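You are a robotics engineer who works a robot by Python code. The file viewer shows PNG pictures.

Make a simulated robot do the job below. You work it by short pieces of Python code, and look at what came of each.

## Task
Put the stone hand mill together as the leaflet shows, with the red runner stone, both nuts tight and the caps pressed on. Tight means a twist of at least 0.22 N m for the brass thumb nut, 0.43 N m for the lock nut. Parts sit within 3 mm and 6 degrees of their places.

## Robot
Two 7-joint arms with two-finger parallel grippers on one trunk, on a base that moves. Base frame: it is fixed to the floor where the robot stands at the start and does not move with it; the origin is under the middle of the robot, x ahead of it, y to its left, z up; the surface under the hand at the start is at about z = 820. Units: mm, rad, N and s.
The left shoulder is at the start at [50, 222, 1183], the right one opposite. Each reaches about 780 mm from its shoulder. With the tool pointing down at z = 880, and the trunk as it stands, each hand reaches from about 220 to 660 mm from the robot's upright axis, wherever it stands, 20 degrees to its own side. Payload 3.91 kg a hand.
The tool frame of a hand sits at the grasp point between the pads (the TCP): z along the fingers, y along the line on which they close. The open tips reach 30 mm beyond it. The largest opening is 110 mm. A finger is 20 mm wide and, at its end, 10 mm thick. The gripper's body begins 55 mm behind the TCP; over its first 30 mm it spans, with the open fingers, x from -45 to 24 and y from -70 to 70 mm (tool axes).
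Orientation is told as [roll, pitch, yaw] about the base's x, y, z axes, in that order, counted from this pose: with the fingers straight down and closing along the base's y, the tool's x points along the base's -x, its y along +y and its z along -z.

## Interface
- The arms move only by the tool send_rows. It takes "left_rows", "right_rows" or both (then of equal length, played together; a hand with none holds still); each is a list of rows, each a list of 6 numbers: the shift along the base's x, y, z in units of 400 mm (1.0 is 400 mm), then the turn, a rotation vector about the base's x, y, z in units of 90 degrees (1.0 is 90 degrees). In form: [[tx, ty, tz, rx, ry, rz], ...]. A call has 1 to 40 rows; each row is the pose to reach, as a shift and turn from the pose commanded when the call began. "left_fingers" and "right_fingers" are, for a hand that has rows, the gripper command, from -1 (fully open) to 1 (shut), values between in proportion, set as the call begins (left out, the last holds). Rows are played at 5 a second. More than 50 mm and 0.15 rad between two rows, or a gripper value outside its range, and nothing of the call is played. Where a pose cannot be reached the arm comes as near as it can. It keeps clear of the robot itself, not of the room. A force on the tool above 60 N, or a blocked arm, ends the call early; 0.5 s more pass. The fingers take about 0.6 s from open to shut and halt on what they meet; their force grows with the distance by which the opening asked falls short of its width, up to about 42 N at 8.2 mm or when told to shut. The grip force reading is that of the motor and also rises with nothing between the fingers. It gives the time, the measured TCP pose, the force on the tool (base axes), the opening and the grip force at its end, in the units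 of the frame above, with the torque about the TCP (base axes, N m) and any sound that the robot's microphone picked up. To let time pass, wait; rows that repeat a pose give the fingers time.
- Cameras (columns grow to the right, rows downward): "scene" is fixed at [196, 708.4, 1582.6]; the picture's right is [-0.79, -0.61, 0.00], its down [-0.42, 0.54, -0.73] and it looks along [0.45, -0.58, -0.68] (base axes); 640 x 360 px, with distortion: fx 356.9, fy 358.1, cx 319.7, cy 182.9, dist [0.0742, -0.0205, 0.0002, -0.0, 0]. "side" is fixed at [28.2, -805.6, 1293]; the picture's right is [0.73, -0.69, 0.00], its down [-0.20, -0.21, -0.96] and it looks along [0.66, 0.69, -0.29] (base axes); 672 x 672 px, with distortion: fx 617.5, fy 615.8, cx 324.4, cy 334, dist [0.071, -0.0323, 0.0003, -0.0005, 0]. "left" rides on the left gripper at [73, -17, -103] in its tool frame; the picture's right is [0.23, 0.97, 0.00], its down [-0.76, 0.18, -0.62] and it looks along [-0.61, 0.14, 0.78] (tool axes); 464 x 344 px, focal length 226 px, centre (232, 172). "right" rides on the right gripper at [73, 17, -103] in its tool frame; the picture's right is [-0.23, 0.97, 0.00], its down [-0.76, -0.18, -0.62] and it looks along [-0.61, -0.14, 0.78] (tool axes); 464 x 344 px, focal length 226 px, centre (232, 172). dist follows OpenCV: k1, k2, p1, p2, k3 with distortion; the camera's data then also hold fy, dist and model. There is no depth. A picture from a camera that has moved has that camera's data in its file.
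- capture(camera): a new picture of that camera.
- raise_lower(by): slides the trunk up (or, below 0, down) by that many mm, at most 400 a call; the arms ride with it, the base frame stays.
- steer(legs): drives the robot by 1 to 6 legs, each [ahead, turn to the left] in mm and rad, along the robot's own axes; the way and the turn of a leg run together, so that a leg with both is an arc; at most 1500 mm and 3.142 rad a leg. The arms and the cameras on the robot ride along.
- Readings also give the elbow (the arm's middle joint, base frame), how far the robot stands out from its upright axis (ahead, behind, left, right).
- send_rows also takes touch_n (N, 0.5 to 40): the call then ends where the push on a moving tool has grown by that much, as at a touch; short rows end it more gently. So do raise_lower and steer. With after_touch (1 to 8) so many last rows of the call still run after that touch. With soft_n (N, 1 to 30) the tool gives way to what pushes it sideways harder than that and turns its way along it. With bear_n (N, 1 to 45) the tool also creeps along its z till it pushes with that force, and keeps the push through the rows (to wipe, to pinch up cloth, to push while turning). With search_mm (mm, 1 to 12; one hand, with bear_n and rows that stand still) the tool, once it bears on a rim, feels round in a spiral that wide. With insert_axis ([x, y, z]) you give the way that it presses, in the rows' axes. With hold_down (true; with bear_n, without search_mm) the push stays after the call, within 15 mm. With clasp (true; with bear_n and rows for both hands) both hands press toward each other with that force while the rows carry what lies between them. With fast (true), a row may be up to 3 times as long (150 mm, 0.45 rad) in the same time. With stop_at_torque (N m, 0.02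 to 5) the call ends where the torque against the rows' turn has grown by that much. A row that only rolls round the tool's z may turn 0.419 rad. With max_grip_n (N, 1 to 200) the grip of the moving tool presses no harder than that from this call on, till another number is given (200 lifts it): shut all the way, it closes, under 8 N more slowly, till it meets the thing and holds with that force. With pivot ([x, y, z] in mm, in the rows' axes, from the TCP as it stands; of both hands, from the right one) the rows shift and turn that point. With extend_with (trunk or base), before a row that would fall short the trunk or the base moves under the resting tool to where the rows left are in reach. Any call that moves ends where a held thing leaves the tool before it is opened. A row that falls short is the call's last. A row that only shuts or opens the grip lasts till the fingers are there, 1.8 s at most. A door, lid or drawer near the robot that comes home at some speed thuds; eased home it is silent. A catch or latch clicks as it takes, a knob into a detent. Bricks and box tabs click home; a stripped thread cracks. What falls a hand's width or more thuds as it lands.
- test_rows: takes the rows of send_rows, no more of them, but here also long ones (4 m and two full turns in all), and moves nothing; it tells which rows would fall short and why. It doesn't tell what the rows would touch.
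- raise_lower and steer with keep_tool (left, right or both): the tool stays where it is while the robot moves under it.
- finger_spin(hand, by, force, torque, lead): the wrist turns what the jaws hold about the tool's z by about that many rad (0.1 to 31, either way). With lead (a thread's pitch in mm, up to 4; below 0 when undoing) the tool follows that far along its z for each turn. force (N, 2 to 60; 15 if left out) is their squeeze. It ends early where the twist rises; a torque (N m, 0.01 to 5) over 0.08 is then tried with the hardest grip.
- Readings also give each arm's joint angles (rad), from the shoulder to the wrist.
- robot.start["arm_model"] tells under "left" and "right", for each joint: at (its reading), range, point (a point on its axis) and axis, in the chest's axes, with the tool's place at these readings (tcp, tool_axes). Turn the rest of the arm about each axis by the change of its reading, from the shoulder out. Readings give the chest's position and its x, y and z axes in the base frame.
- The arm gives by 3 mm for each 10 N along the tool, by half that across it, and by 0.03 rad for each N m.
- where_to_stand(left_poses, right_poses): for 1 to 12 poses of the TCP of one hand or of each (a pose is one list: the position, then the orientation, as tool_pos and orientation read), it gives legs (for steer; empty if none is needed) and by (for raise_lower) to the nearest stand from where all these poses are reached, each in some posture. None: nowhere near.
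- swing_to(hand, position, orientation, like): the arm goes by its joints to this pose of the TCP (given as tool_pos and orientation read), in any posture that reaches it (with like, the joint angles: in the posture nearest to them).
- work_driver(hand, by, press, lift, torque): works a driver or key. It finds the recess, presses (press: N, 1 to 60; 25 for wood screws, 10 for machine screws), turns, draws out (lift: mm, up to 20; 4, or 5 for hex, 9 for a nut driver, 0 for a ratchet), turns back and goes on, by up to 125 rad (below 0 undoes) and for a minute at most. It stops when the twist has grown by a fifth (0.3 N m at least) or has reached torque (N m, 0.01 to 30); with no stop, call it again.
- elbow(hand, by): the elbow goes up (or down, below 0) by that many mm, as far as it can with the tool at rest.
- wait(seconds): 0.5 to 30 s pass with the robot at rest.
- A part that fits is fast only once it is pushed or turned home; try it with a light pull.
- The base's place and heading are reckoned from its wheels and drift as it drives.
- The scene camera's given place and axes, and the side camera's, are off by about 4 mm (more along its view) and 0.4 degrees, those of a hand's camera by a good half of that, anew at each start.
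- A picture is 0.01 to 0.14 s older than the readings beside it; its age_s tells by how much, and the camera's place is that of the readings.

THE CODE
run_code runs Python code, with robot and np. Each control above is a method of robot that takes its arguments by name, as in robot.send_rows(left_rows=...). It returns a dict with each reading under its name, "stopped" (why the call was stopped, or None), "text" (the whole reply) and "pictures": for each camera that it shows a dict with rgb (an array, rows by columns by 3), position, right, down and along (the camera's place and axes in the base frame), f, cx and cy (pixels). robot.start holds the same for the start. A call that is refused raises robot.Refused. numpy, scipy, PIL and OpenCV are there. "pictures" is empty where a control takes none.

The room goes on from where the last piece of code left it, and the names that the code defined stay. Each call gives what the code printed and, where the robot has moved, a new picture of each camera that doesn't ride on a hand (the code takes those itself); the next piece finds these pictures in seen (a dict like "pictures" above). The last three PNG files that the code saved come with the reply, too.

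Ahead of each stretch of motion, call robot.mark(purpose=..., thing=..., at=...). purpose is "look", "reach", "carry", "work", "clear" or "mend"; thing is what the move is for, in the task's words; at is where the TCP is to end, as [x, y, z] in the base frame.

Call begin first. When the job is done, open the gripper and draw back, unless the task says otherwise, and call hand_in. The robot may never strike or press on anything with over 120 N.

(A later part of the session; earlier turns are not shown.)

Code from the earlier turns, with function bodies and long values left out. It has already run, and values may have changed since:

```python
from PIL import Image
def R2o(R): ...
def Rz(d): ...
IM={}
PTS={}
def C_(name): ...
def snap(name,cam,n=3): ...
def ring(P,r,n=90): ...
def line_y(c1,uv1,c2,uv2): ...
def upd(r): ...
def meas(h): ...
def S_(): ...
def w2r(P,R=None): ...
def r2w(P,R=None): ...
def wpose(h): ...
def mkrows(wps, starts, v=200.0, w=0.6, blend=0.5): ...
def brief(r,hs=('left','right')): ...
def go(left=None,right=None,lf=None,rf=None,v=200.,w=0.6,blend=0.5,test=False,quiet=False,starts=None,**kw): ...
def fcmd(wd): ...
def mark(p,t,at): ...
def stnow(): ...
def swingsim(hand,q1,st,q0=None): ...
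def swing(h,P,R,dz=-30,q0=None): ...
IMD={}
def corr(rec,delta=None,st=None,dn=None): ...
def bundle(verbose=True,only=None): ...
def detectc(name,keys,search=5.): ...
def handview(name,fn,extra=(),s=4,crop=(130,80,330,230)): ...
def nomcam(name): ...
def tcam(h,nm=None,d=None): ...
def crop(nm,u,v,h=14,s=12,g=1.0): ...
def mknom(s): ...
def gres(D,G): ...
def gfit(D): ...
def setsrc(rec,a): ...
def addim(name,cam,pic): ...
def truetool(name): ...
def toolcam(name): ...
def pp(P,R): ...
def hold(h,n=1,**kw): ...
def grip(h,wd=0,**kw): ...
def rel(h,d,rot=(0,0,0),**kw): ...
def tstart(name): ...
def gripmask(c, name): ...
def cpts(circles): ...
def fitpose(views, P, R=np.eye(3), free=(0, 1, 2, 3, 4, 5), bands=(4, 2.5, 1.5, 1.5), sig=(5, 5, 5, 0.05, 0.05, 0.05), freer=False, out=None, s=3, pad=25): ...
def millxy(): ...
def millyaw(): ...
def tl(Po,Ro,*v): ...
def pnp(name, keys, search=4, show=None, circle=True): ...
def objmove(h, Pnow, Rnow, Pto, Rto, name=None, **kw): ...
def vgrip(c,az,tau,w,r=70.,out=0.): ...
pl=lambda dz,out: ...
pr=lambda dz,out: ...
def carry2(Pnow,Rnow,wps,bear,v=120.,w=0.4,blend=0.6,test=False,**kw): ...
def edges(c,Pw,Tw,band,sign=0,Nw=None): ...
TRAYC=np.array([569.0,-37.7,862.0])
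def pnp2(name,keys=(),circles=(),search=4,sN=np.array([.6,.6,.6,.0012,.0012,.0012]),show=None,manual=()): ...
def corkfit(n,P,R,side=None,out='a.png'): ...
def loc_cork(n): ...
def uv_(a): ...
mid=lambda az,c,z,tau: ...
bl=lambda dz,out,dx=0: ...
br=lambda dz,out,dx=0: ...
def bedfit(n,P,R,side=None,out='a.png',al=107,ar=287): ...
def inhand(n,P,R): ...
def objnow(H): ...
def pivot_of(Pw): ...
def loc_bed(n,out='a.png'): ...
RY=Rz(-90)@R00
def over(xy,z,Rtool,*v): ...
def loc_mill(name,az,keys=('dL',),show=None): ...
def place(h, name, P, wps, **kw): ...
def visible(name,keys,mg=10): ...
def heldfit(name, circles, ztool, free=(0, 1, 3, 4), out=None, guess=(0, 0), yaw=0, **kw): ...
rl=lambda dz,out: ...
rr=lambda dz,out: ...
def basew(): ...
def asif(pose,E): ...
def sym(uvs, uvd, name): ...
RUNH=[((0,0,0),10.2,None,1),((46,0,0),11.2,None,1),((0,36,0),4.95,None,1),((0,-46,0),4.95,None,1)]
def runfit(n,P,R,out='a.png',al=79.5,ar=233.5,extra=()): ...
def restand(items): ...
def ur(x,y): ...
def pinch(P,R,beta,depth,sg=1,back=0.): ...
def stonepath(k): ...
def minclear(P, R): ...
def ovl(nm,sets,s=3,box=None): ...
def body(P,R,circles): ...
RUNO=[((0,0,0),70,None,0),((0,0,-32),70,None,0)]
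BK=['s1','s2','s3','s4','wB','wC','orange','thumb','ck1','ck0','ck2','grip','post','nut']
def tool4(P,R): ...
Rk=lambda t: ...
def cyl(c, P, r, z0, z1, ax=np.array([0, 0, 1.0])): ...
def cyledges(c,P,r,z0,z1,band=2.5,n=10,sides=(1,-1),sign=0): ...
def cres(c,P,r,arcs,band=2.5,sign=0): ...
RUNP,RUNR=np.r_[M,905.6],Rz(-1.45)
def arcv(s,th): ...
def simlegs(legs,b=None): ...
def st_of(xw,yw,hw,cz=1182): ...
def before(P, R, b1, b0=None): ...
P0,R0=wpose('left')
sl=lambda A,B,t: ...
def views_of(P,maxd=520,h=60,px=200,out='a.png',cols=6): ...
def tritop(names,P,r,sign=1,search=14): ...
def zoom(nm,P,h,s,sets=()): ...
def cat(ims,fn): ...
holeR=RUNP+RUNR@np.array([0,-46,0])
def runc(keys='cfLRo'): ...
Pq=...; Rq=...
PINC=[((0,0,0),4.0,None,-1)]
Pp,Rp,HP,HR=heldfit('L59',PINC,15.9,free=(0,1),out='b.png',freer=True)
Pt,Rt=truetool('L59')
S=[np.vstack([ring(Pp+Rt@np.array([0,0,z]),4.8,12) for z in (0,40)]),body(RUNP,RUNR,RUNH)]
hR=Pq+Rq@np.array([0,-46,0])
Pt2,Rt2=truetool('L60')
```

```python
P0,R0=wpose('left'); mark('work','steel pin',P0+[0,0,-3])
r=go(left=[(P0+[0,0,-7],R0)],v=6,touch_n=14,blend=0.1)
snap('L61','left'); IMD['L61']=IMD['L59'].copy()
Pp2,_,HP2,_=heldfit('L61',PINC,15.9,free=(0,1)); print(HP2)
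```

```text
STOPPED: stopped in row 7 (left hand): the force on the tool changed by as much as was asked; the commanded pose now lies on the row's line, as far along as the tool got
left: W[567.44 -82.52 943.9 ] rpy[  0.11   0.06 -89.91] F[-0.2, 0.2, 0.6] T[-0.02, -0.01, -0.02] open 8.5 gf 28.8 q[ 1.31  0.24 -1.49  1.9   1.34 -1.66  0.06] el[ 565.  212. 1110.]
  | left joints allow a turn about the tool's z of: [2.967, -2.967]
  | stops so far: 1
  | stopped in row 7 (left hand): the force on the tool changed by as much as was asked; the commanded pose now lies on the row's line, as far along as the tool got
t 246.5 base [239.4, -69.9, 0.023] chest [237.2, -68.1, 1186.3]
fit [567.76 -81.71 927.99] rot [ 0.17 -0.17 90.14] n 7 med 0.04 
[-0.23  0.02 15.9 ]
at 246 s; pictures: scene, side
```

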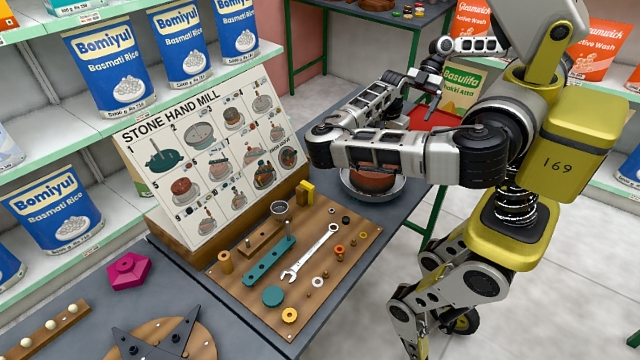

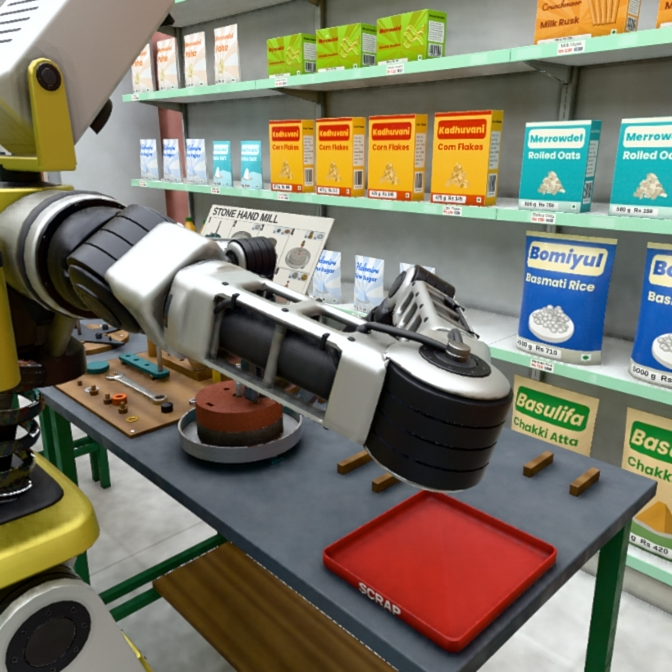

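```python
def opn(h,wd):
    r=upd(robot.send_rows(**{h+'_rows':[[0.]*6],h+'_fingers':fcmd(wd)})); print('open',r[h+'_opening'],r[h+'_ft_force'],r.get('stopped')); return r
P0,R0=wpose('left'); mark('clear','steel pin',P0+[0,0,40]); opn('left',28)
Pg=np.r_[PTS['pin2'][:2],888]
mark('reach','steel pin',Pg)
r=go(left=[(P0+[0,0,25],R0,100),(P0+[15,5,52],RY,150),((615,-20,1000),RY,235),((670,300,975),RY,235),(Pg+[0,-3,40],RY,200),(Pg+[0,0,22],RY,100),(Pg,RY,60)],blend=0.4)
snap('L62','left'); print(visible('L62',BK+['pin2']))
ims=pnp2('L62',['pin2','ck2','ck0'],sN=np.array([1,1,1,.002,.002,.002]),show='b.png')
Pt,Rt=truetool('L62'); print(Pt,'pin in tool',Rt.T@(PTS['pin2']-Pt),np.degrees(R2o(Rt)))
_=handview('L62','a.png',[(ring(PTS['pin2'],4,16),(0,255,0))])
```

```text
open 27.7 [0.7, -0.4, 0.4] None
left: W[680.04 377.51 888.1 ] rpy[  0.06   0.   -90.36] F[-0.4, -0.6, 0.2] T[-0.02, -0.02, 0.02] open 27.7 gf 0.1 q[ 1.16  1.19 -1.37  1.42  1.45 -1.37 -1.36] el[ 394.  425. 1138.]
  | left joints allow a turn about the tool's z of: [1.571, -4.363]
  | stops so far: 1
t 251.1 base [239.4, -69.9, 0.023] chest [236.8, -69.0, 1186.7]
['ck0', 'ck2', 'grip', 'pin2']
pnp L62 [-0.52 -1.09 -0.09] [-0.02  0.05 -0.06] res [0.03 0.25 0.17] 
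[679.89 378.37 887.38] pin in tool [-0.87 -0.21 16.08] [  0.07  -0.02 -90.41]
at 251 s; pictures: scene, side, b.png, a.png
```

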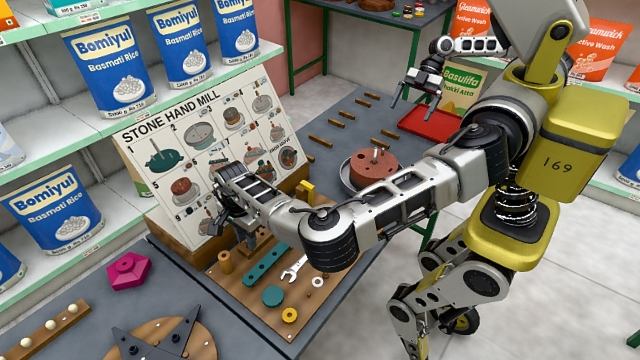

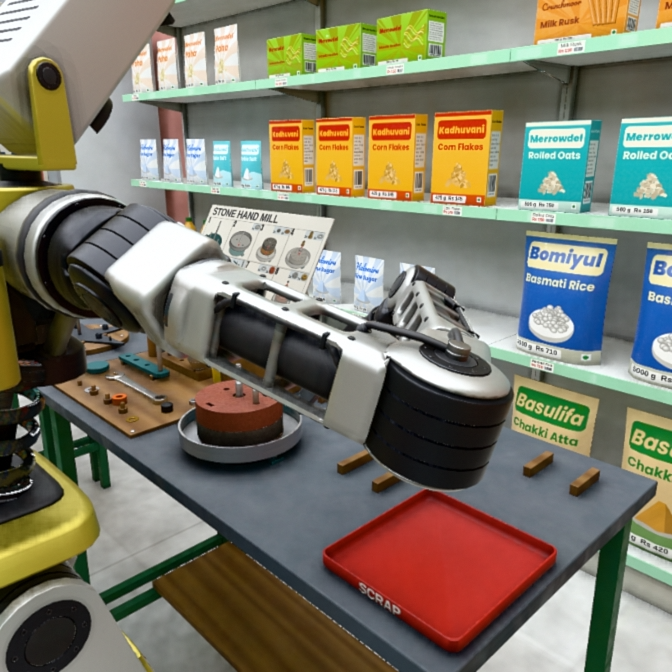

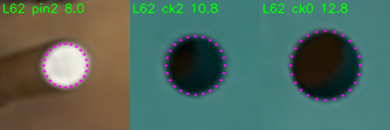

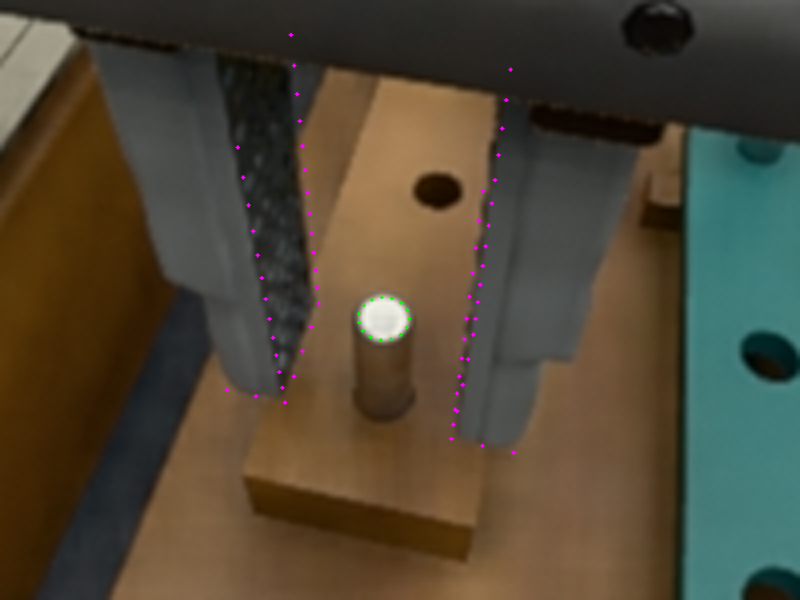

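```python
r=grip('left',0,max_grip_n=25)
RUNP=np.array([568.9,-36.8,905.2]); RUNR=Rz(-0.9)
hL=RUNP+RUNR@np.array([0,36,0])
if 6<r['left_opening']<11:
    P0,R0=wpose('left')
    mark('carry','steel pin',np.r_[hL[:2],971])
    r=go(left=[(P0+[0,0,28],R0,45),(P0+[0,-5,88],RY,150),((660,220,992),RY,235),((585,30,988),RY,235),(np.r_[hL[:2]+[0.3,2],980],RY,150),(np.r_[hL[:2]+[0.3,0.3],970],RY,60)],blend=0.4)
snap('L63','left'); snap('R63','right'); IMD['R63']=IMD['R57'].copy()
pnp2('L63',[],runc('ot'),sN=np.array([1,1,1,.002,.002,.002]),search=3)
Pq,Rq=fitpose([('L63',[RUNH[1],((0,36,0),4.95,(20,160),1),((0,0,0),70,None,0)])],RUNP,RUNR,free=(0,1,2,5),bands=(2,1.5,1.2),freer=True,out='a.png')
Pp,Rp,HP,HR=heldfit('L63',PINC,16.05,free=(0,1),freer=True,guess=(-0.8,0)); print(HP); Pt,Rt=truetool('L63'); print(Pt,np.degrees(R2o(Rt)))
hL=Pq+Rq@np.array([0,36,0]); print('hole',hL)
S=[np.vstack([ring(Pp+Rt@np.array([0,0,z]),4.,12) for z in (0,40)]),body(Pq,Rq,RUNH)]
cat([zoom('L63',Pp-[0,0,25],30,11,S),zoom('R63',Pp-[0,0,25],30,11,S)],'c.png')
```

```text
left: W[680.14 377.41 887.9 ] rpy[  0.06   0.   -90.36] F[0.3, 1.0, -0.1] T[0.04, -0.05, -0.01] open 8.8 gf 16.0 q[ 1.16  1.19 -1.37  1.42  1.45 -1.37 -1.36] el[ 394.  425. 1138.]
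  | left_mean force: [0.06, 0.05, 0.14]
  | right_mean force: [0.0, -0.09, 0.09]
  | left joints allow a turn about the tool's z of: [1.571, -4.363]
  | stops so far: 1
t 252.0 base [239.4, -69.9, 0.023] chest [236.8, -69.0, 1186.7]
left: W[569.85   0.05 970.5 ] rpy[ -0.34  -0.29 -89.91] F[-0.3, 0.1, -0.5] T[0.01, -0.01, -0.01] open 8.5 gf 29.7 q[ 1.32  0.53 -1.4   2.1   1.41 -1.71 -0.03] el[ 541.  293. 1121.]
  | left joints allow a turn about the tool's z of: [2.967, -2.967]
  | stops so far: 1
t 255.8 base [239.4, -69.9, 0.023] chest [237.5, -69.2, 1186.1]
pnp L63 [ 0.19 -0.18 -0.35] [-0.27  0.08  0.06] res [] edge med 0.20 n 172
fit [568.74 -36.87 904.91] rot [ 0.   0.  -0.9] n 108 med 0.12 radii [11.37  5.1  70.09]
fit [568.96  -0.75 954.19] rot [ 0.44  0.04 90.17] n 7 med 0.07 radii [4.28]
[-1.04 -0.62 16.05]
[569.69   0.31 970.24] [ -0.44  -0.04 -89.83]
hole [569.3   -0.87 904.91]
at 256 s; pictures: scene, side, a.png, c.png
```

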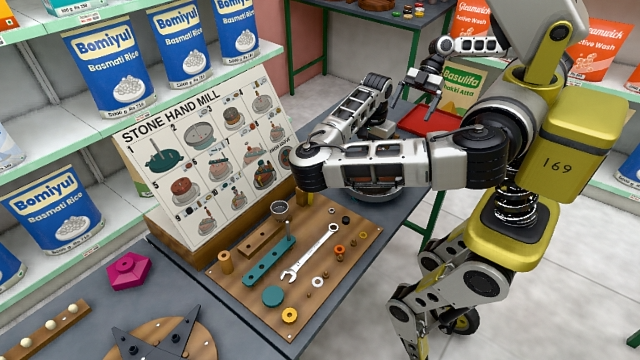

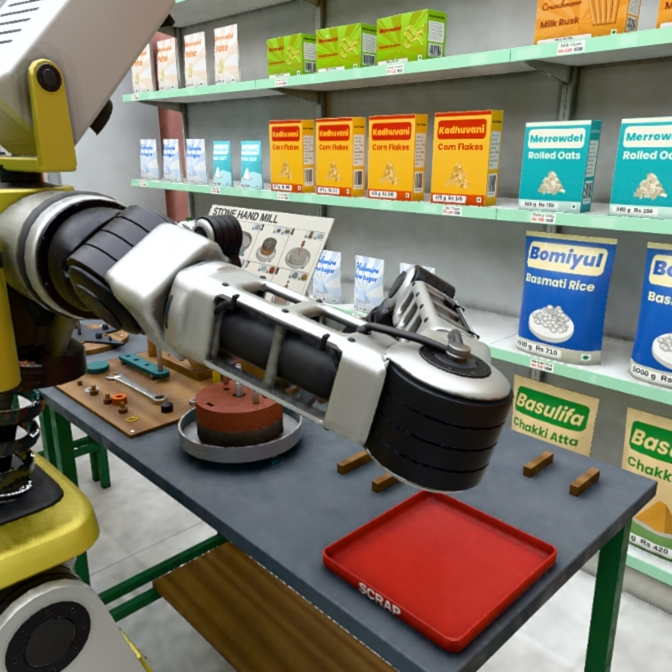

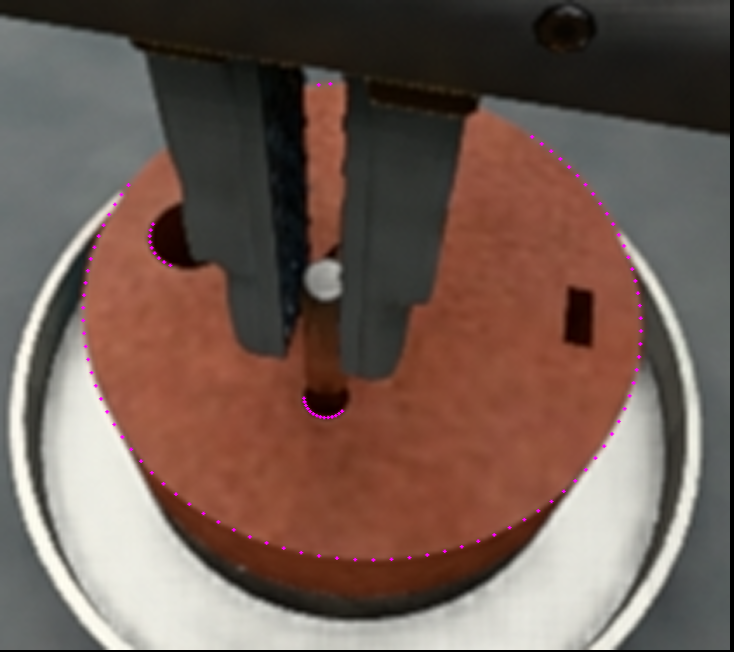

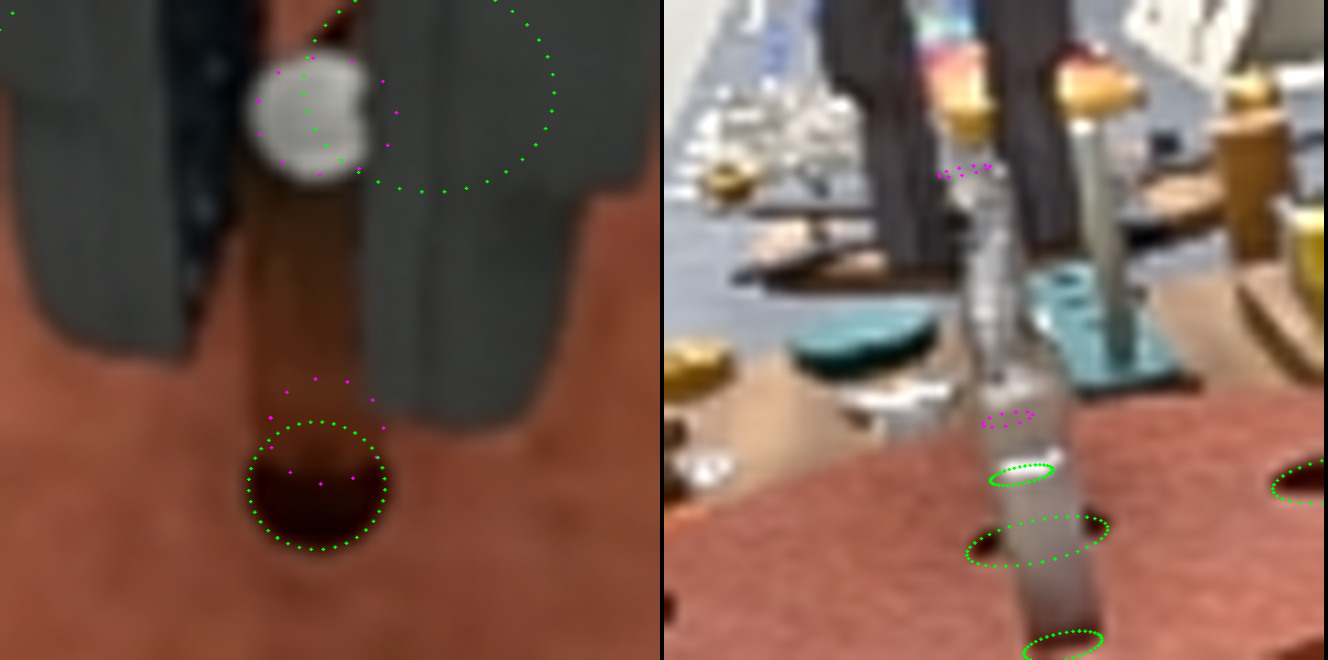

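```python
Pp=Pt+Rt@np.array([-1.0,0,16.05])
mark('carry','steel pin',np.r_[hL[:2],944])
xy=hL[:2]+[0,0.1]
r=place('left','L63',Pp,[(np.r_[xy,948],20),(np.r_[xy,942],8),(np.r_[xy,930],20),(np.r_[xy,921],8)],touch_n=12,blend=0.2)
snap('L64','left'); snap('R64','right'); IMD['R64']=IMD['R57'].copy(); IMD['L64']=IMD['L63'].copy()
Pt2,Rt2=truetool('L64'); print('pin top',Pt2+Rt2@np.array([-1.0,0,16.05]))
cat([zoom('L64',hL+[0,0,10],40,8),zoom('R64',hL+[0,0,10],30,11)],'c.png')
```

```text
STOPPED: stopped in row 14 (left hand): the force on the tool changed by as much as was asked; the commanded pose now lies on the row's line, as far along as the tool got
left: W[569.67   0.95 945.5 ] rpy[ -0.17  -0.17 -89.79] F[0.3, 0.2, -0.1] T[0.04, -0.02, -0.03] open 8.5 gf 29.7 q[ 1.27  0.54 -1.44  2.09  1.34 -1.67 -0.05] el[ 532.  296. 1106.]
  | left joints allow a turn about the tool's z of: [2.967, -3.142]
  | stops so far: 1
  | stopped in row 14 (left hand): the force on the tool changed by as much as was asked; the commanded pose now lies on the row's line, as far along as the tool got
t 259.2 base [239.4, -69.9, 0.023] chest [237.5, -69.2, 1186.0]
pin top [569.66   0.47 928.81]
at 259 s; pictures: scene, side, c.png
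```

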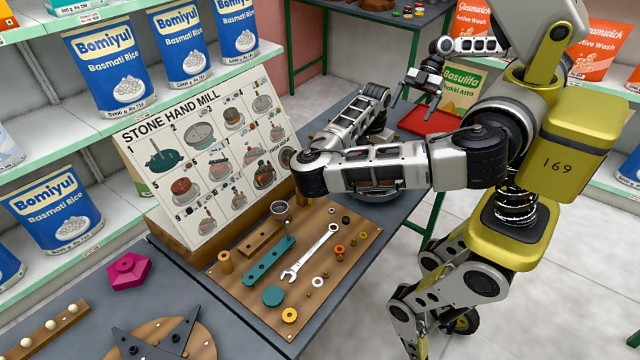

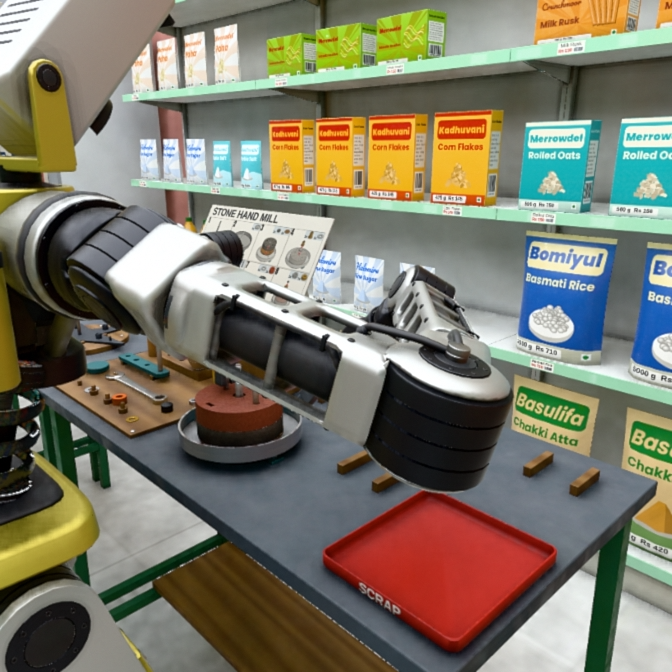

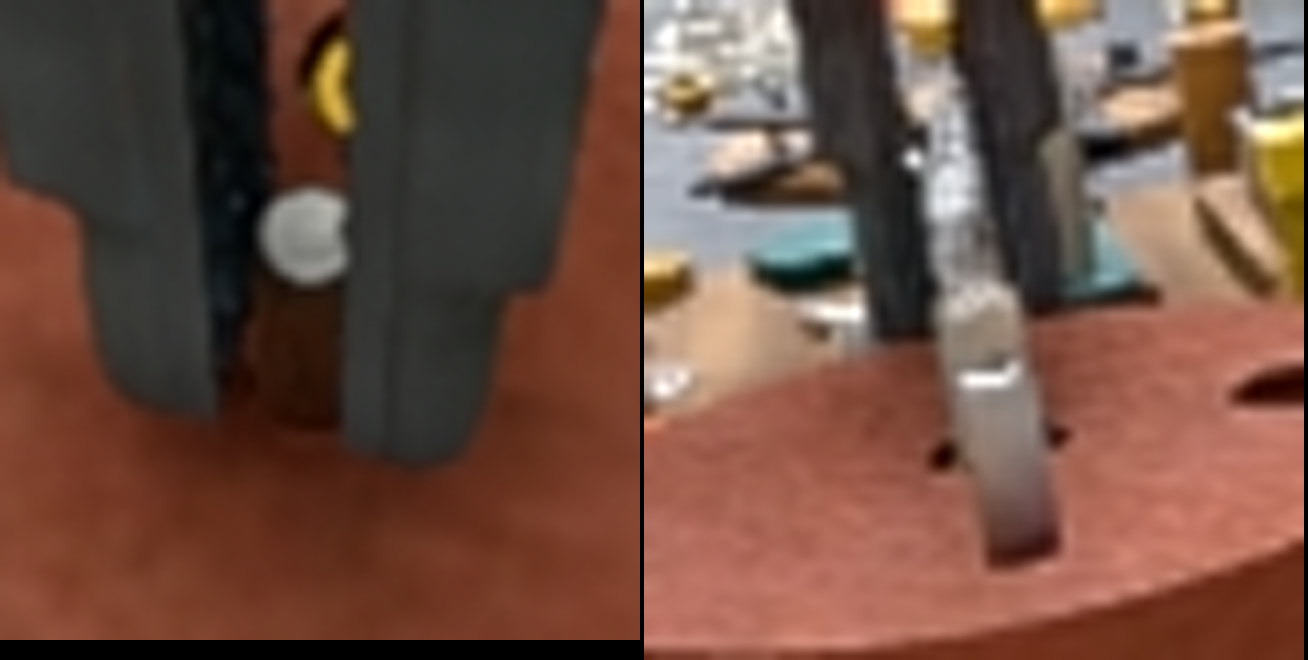

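```python
L=views_of((611,365,846),h=100,px=400,cols=3,out='b.png',maxd=450)
CRH=[((0,0,0),6.4,None,1),((0,36,0),5.4,None,1),((0,-46,0),5.4,None,1)]
IMD.pop('L58',None); _=pnp2('L58',['pin1','pin2','ck2'],sN=np.array([1,1,1,.002,.002,.002]))
Pk,Rk_=fitpose([('L57',CRH[::2]),('L62',CRH[::2]),('L58',CRH[2:]),('l8',CRH,False)],(611.5,399.3,846),Rz(0),free=(0,1,2,5),freer=True,bands=(2,1.5,1.2),out='a.png')
def barpts(P,R,w=15,t=8): return P+np.array([(sx*w,y,z) for sx in(-1,1) for z in(0,-t) for y in np.arange(-112,52,4)])@R.T
cat([zoom('L62',(611,365,846),70,5,[barpts(Pk,Rk_)]),zoom('l8',(611,365,846),50,8,[barpts(Pk,Rk_)])],'c.png')
```

```text
l7 [ 497.   45. 1104.] 427 True
l8 [ 495.   44. 1100.] 425 True
L57 [ 652.  419. 1077.] 241 True
L58 [660. 402. 990.] 157 True
L62 [662. 453. 990.] 176 True
pnp L58 [-0.24 -0.06 -0.71] [-0.02  0.02  0.01] res [0.04 0.03 0.06] 
fit [611.41 399.32 845.68] rot [0.   0.   0.65] n 208 med 0.07 radii [6.33 5.37 6.37 5.41 5.53 5.89 5.4  4.95]
at 259 s; pictures: b.png, c.png
```

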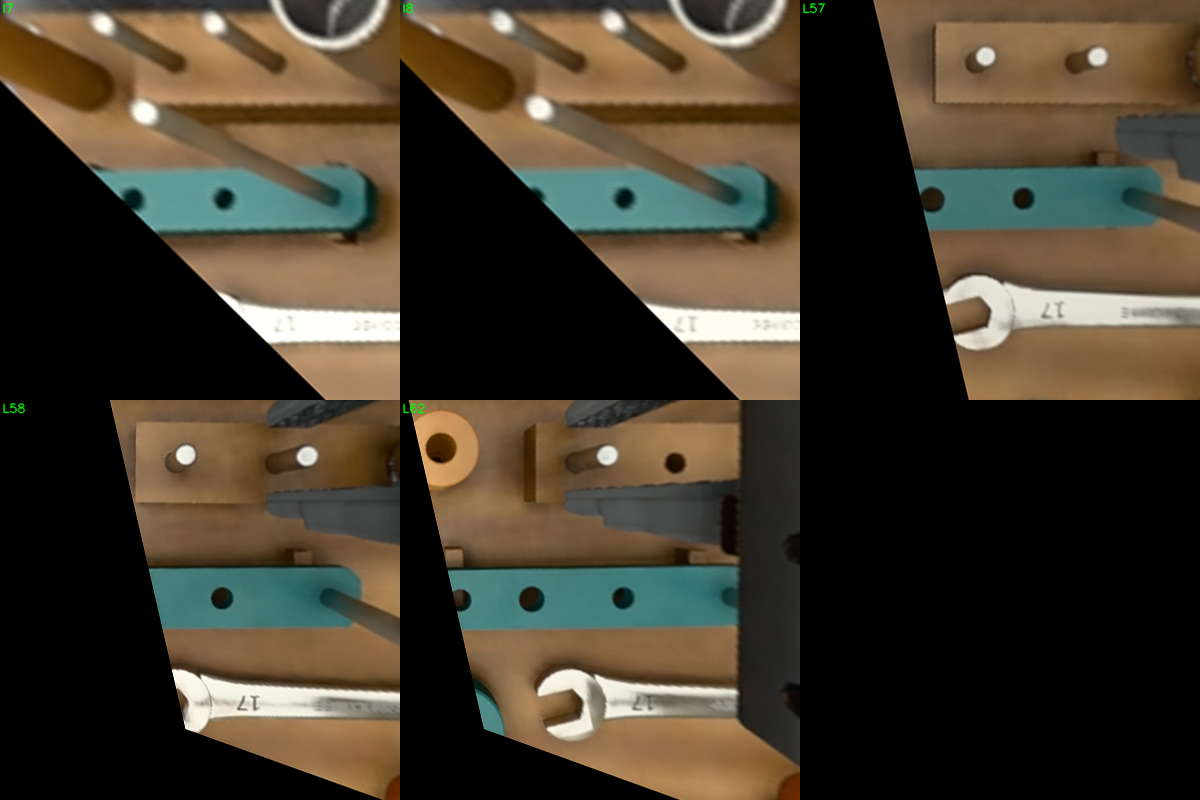

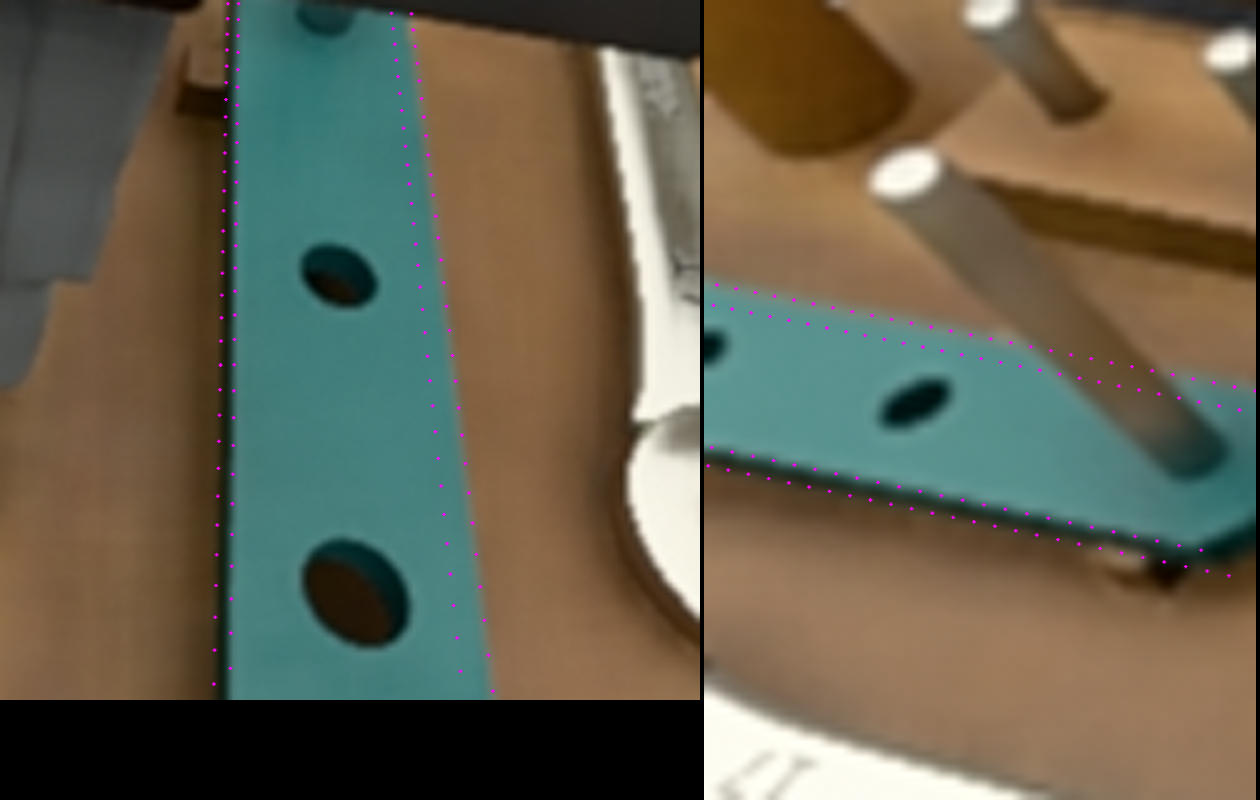

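```python
CKP,CKR=Pk.copy(),Rk_.copy()
P0,R0=wpose('left'); mark('clear','steel pin',P0+[0,0,40]); opn('left',44)
Rg=Rz(0.65)@RY; Pg=CKP+CKR@np.array([0,-32,0]); Pg[2]=869.8
mark('reach','teal crank bar',Pg)
r=go(left=[(P0+[0,0,22],R0,100),(P0+[4,25,42],RY,180),((605,290,978),Rg,235),(Pg+[0,-8,92],Rg,235),(Pg+[0,0,60],Rg,180),(Pg+[0,0,15],Rg,150),(Pg,Rg,50)],blend=0.4)
snap('L65','left'); snap('R65','right'); IMD['R65']=IMD['R57'].copy(); print(visible('L65',BK))
ims=pnp2('L65',[],[(CKP+CKR@np.array(c[0]),c[1],None,1) for c in CRH]+[(PTS['wB'],14,None,-1)],sN=np.array([1,1,1,.002,.002,.002]))
Pt,Rt=truetool('L65'); print(Pt,'crank in tool',Rt.T@(CKP-Pt),np.degrees(R2o(Rt)))
_=handview('L65','a.png',[(body(CKP,CKR,CRH),(0,255,0)),(barpts(CKP,CKR),(0,255,255))],crop=(110,0,350,230))
cat([zoom('R65',(569,-40,920),50,8)],'c.png')
```

```text
open 43.6 [0.0, -0.8, 0.2] None
left: W[609.87 368.21 870.8 ] rpy[  0.11  -0.23 -89.33] F[-0.4, -0.4, -0.1] T[-0.02, -0.02, 0.02] open 43.6 gf 0.1 q[ 1.03  1.39 -1.38  1.71  1.43 -1.25 -1.23] el[ 341.  442. 1156.]
  | left joints allow a turn about the tool's z of: [1.745, -4.189]
  | stops so far: 1
t 263.2 base [239.4, -69.9, 0.023] chest [237.2, -68.8, 1187.3]
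['wB', 'ck1', 'ck0', 'ck2']
pnp L65 [ 0.73 -0.55 -0.25] [-0.02  0.17  0.06] res [] edge med 0.14 n 144
[611.02 368.85 870.44] crank in tool [30.56  0.73 24.63] [ -0.02  -0.25 -89.36]
at 263 s; pictures: scene, side, a.png, c.png
```

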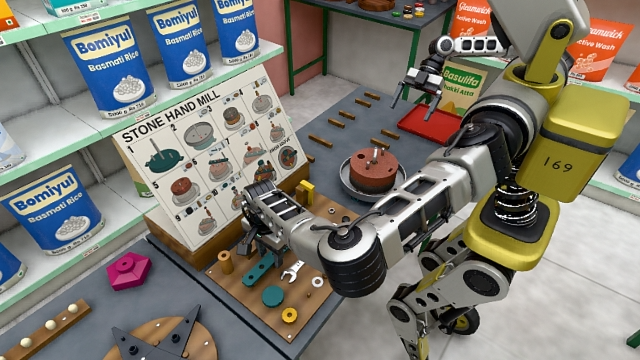

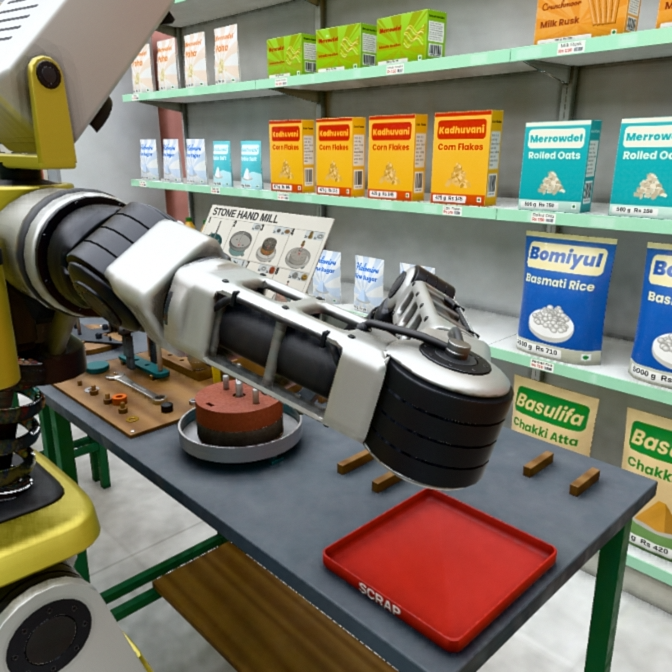

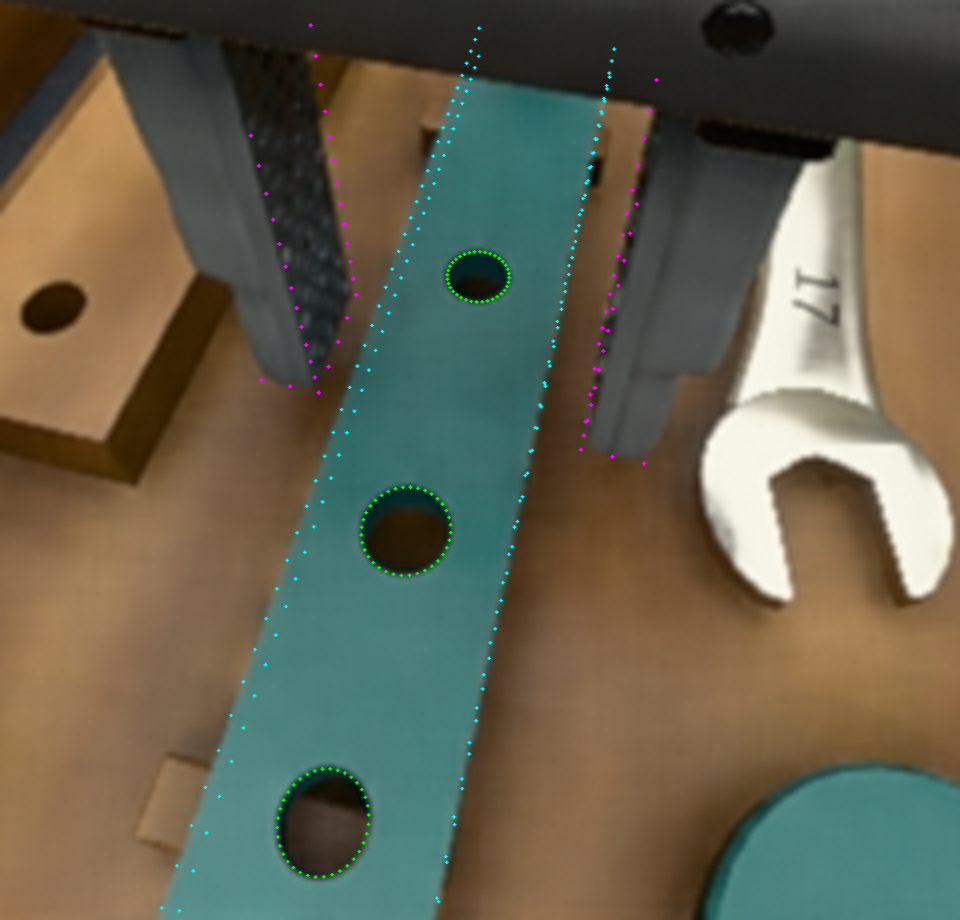

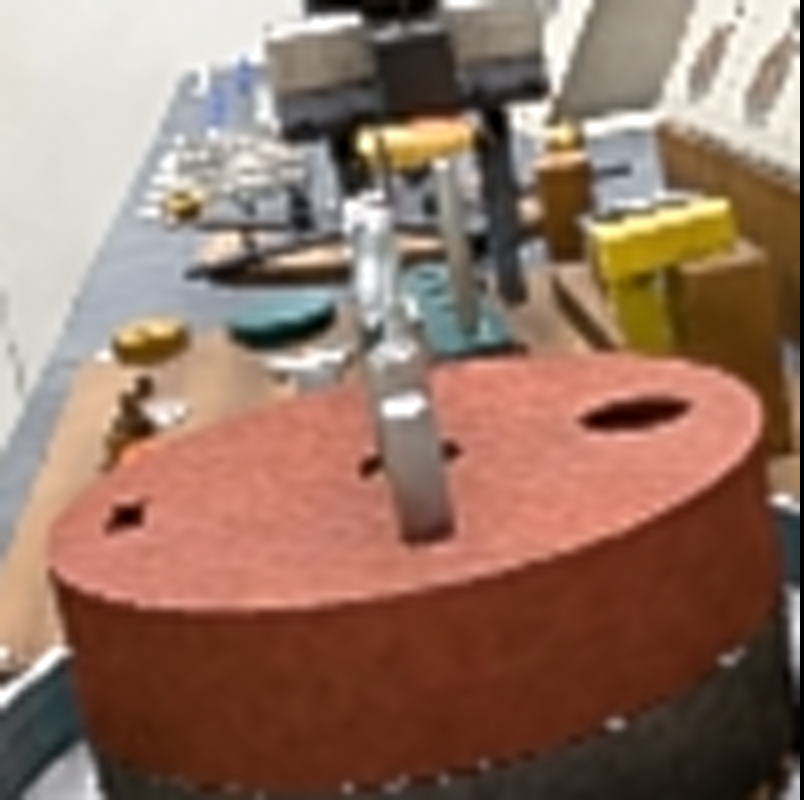

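```python
r=grip('left',0,max_grip_n=32)
HP=np.array([30.56,0,24.6]); Rtk=Rz(-0.9)@RY
if 26<r['left_opening']<32:
    P0,R0=wpose('left'); tgt=over(RUNP[:2],974,Rtk,70)
    mark('carry','teal crank bar',tgt[0])
    r=go(left=[(P0+[0,0,15],R0,50),(P0+[0,-10,75],R0,160),((598,220,1005),Rtk,220),(tgt[0]+[2,30,10],Rtk,220),(tgt[0]+[0,0,7],Rtk,120),tgt],blend=0.5)
snap('L66','left'); snap('R66','right'); IMD['R66']=IMD['R57'].copy()
pnp2('L66',[],[(RUNP,70,[(-60,55),(125,240)],0),(TRAYC,100.2,[(-50,60),(120,230)],-1),runc('f')[0]],sN=np.array([1,1,1,.002,.002,.002]))
Pq,Rq=fitpose([('L66',[RUNH[1],((0,0,0),70,[(-60,55),(125,240)],0)])],RUNP,RUNR,free=(0,1,2,5),bands=(2,1.5,1.2),freer=True,out='a.png')
Pt,Rt=truetool('L66')
Pc,Rc_=fitpose([('L66',CRH)],Pt+Rt@HP,Rt@RY.T,free=(0,1,2,3,5),bands=(2.5,1.5,1.2),sig=(2,2,1,.02,.02,.02),out='b.png'); print(Rt.T@(Pc-Pt),np.degrees(R2o(Rt)))
cat([zoom('R66',(569,-60,960),60,7,[barpts(Pc,Rc_)])],'c.png')
```

```text
left: W[610.17 368.11 870.9 ] rpy[  0.11  -0.11 -89.33] F[0.7, 0.7, 0.6] T[-0.11, -0.02, 0.04] open 29.4 gf 28.8 q[ 1.03  1.39 -1.38  1.71  1.43 -1.25 -1.23] el[ 341.  447. 1153.]
  | left_mean force: [-0.02, 0.13, 0.08]
  | right_mean force: [-0.04, 0.12, -0.04]
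  | left joints allow a turn about the tool's z of: [1.745, -4.189]
  | stops so far: 1
t 264.2 base [239.4, -69.9, 0.023] chest [237.1, -68.7, 1187.3]
left: W[ 570.28  -68.37 1000.  ] rpy[ -0.11   0.17 -90.59] F[0.7, -0.9, -3.8] T[0.05, 0.02, 0.04] open 29.4 gf 29.1 q[ 1.46  0.29 -1.44  1.95  1.51 -1.7   0.06] el[ 568.  226. 1154.]
  | left joints allow a turn about the tool's z of: [2.967, -2.967]
  | stops so far: 1
t 268.0 base [239.4, -69.9, 0.023] chest [237.6, -69.7, 1183.0]
pnp L66 [-0.61 -0.27 -0.3 ] [-0.1   0.22  0.01] res [] edge med 0.14 n 142
fit [568.94 -37.28 904.35] rot [ 0.    0.   -0.24] n 95 med 0.07 radii [11.42 70.27]
fit [569.87 -36.66 975.64] rot [ 1.43  0.31 -0.56] n 88 med 0.20 
[30.71 -0.19 23.6 ] [ -0.29   0.28 -90.67]
at 268 s; pictures: scene, side, a.png, b.png, c.png
```

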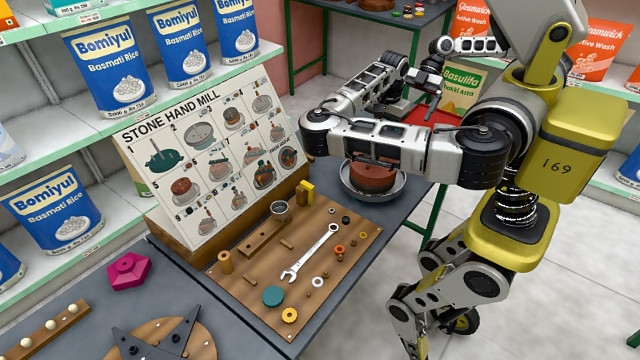

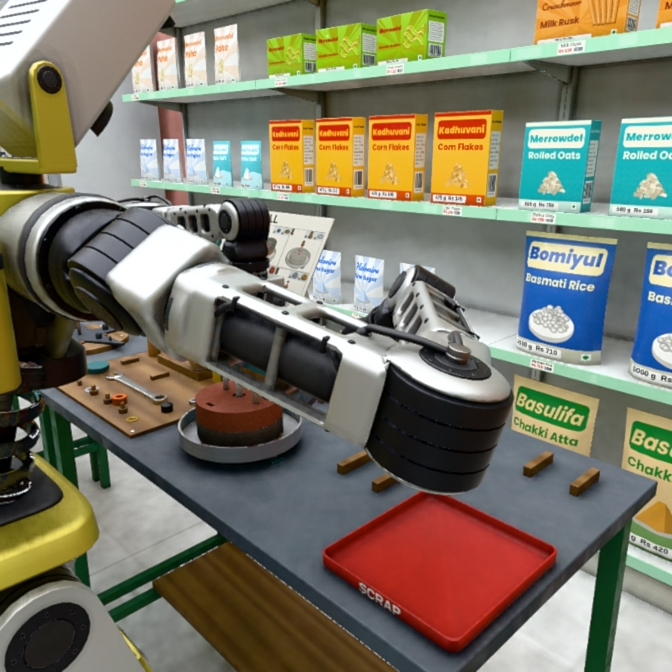

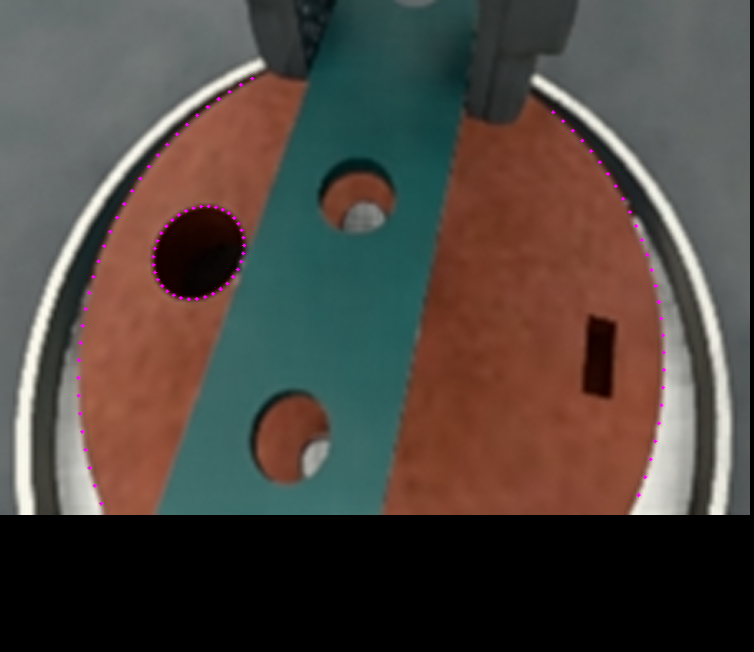

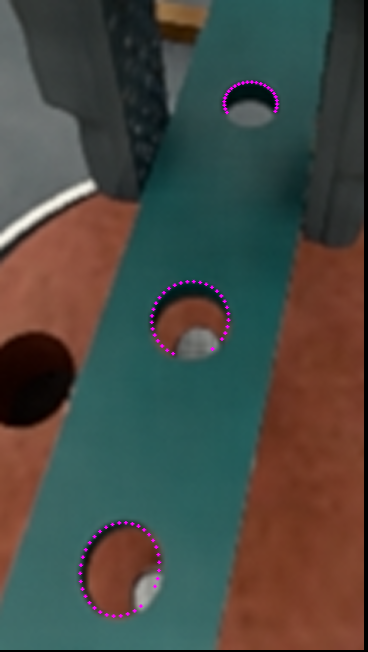

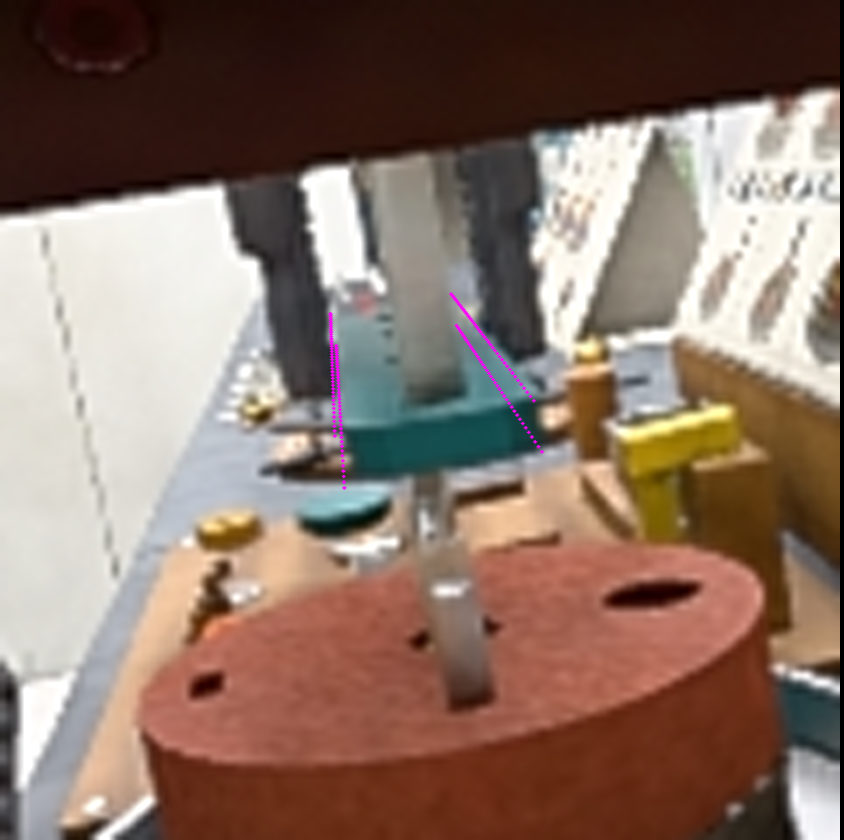

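```python
def chan(name,fn,new):
    rec=dict(IM[name]); rec.pop('_f',None); a=IM[name]['rgb'].astype(np.float32); g=np.clip(fn(a),0,255).astype(np.uint8)
    c=dict(C_(name)); c.pop('_f',None); c['rgb']=np.dstack([g]*3); return c
CR0=[((0,0,0),6.4,(170,370),1),((0,0,0),6.4,(20,160),0),((0,36,0),5.4,(200,400),1),((0,36,0),5.4,(60,140),0),((0,-46,0),5.4,(180,360),1),((0,-46,0),5.4,(30,150),0)]
Pc,Rc_=fitpose([('L66',CR0)],Pt+Rt@HP,Rt@RY.T,free=(0,1,2,3,5),bands=(2.5,1.5,1.2),sig=(2,2,1,.02,.02,.02),freer=True); print(Rt.T@(Pc-Pt),np.degrees(R2o(Rt)))
pL=RUNP+RUNR@np.array([0,36,22.8]); pR=RUNP+RUNR@np.array([0,-46,22.8])
S=[body(Pc,Rc_,CRH),ring(np.r_[RUNP[:2],958],4.2,24),ring(pL,4,24),body(Pc-7.5*Rc_[:,2],Rc_,CRH)]
cat([zoom('L66',Pc,20,16,S),zoom('L66',Pc+[0,36,0],20,16,S)],'a.png')
cat([zoom('R66',(569,-100,972),30,14,[barpts(Pc,Rc_,t=7.5),barpts(Pt+Rt@HP,Rt@RY.T,t=7.5)])],'c.png')
```

```text
fit [569.92 -36.86 974.64] rot [ 0.79  0.3  -0.56] n 92 med 0.08 radii [6.46 6.75 5.61 5.73 5.53 5.79]
[30.5  -0.14 24.6 ] [ -0.29   0.28 -90.67]
at 268 s; pictures: a.png, c.png
```

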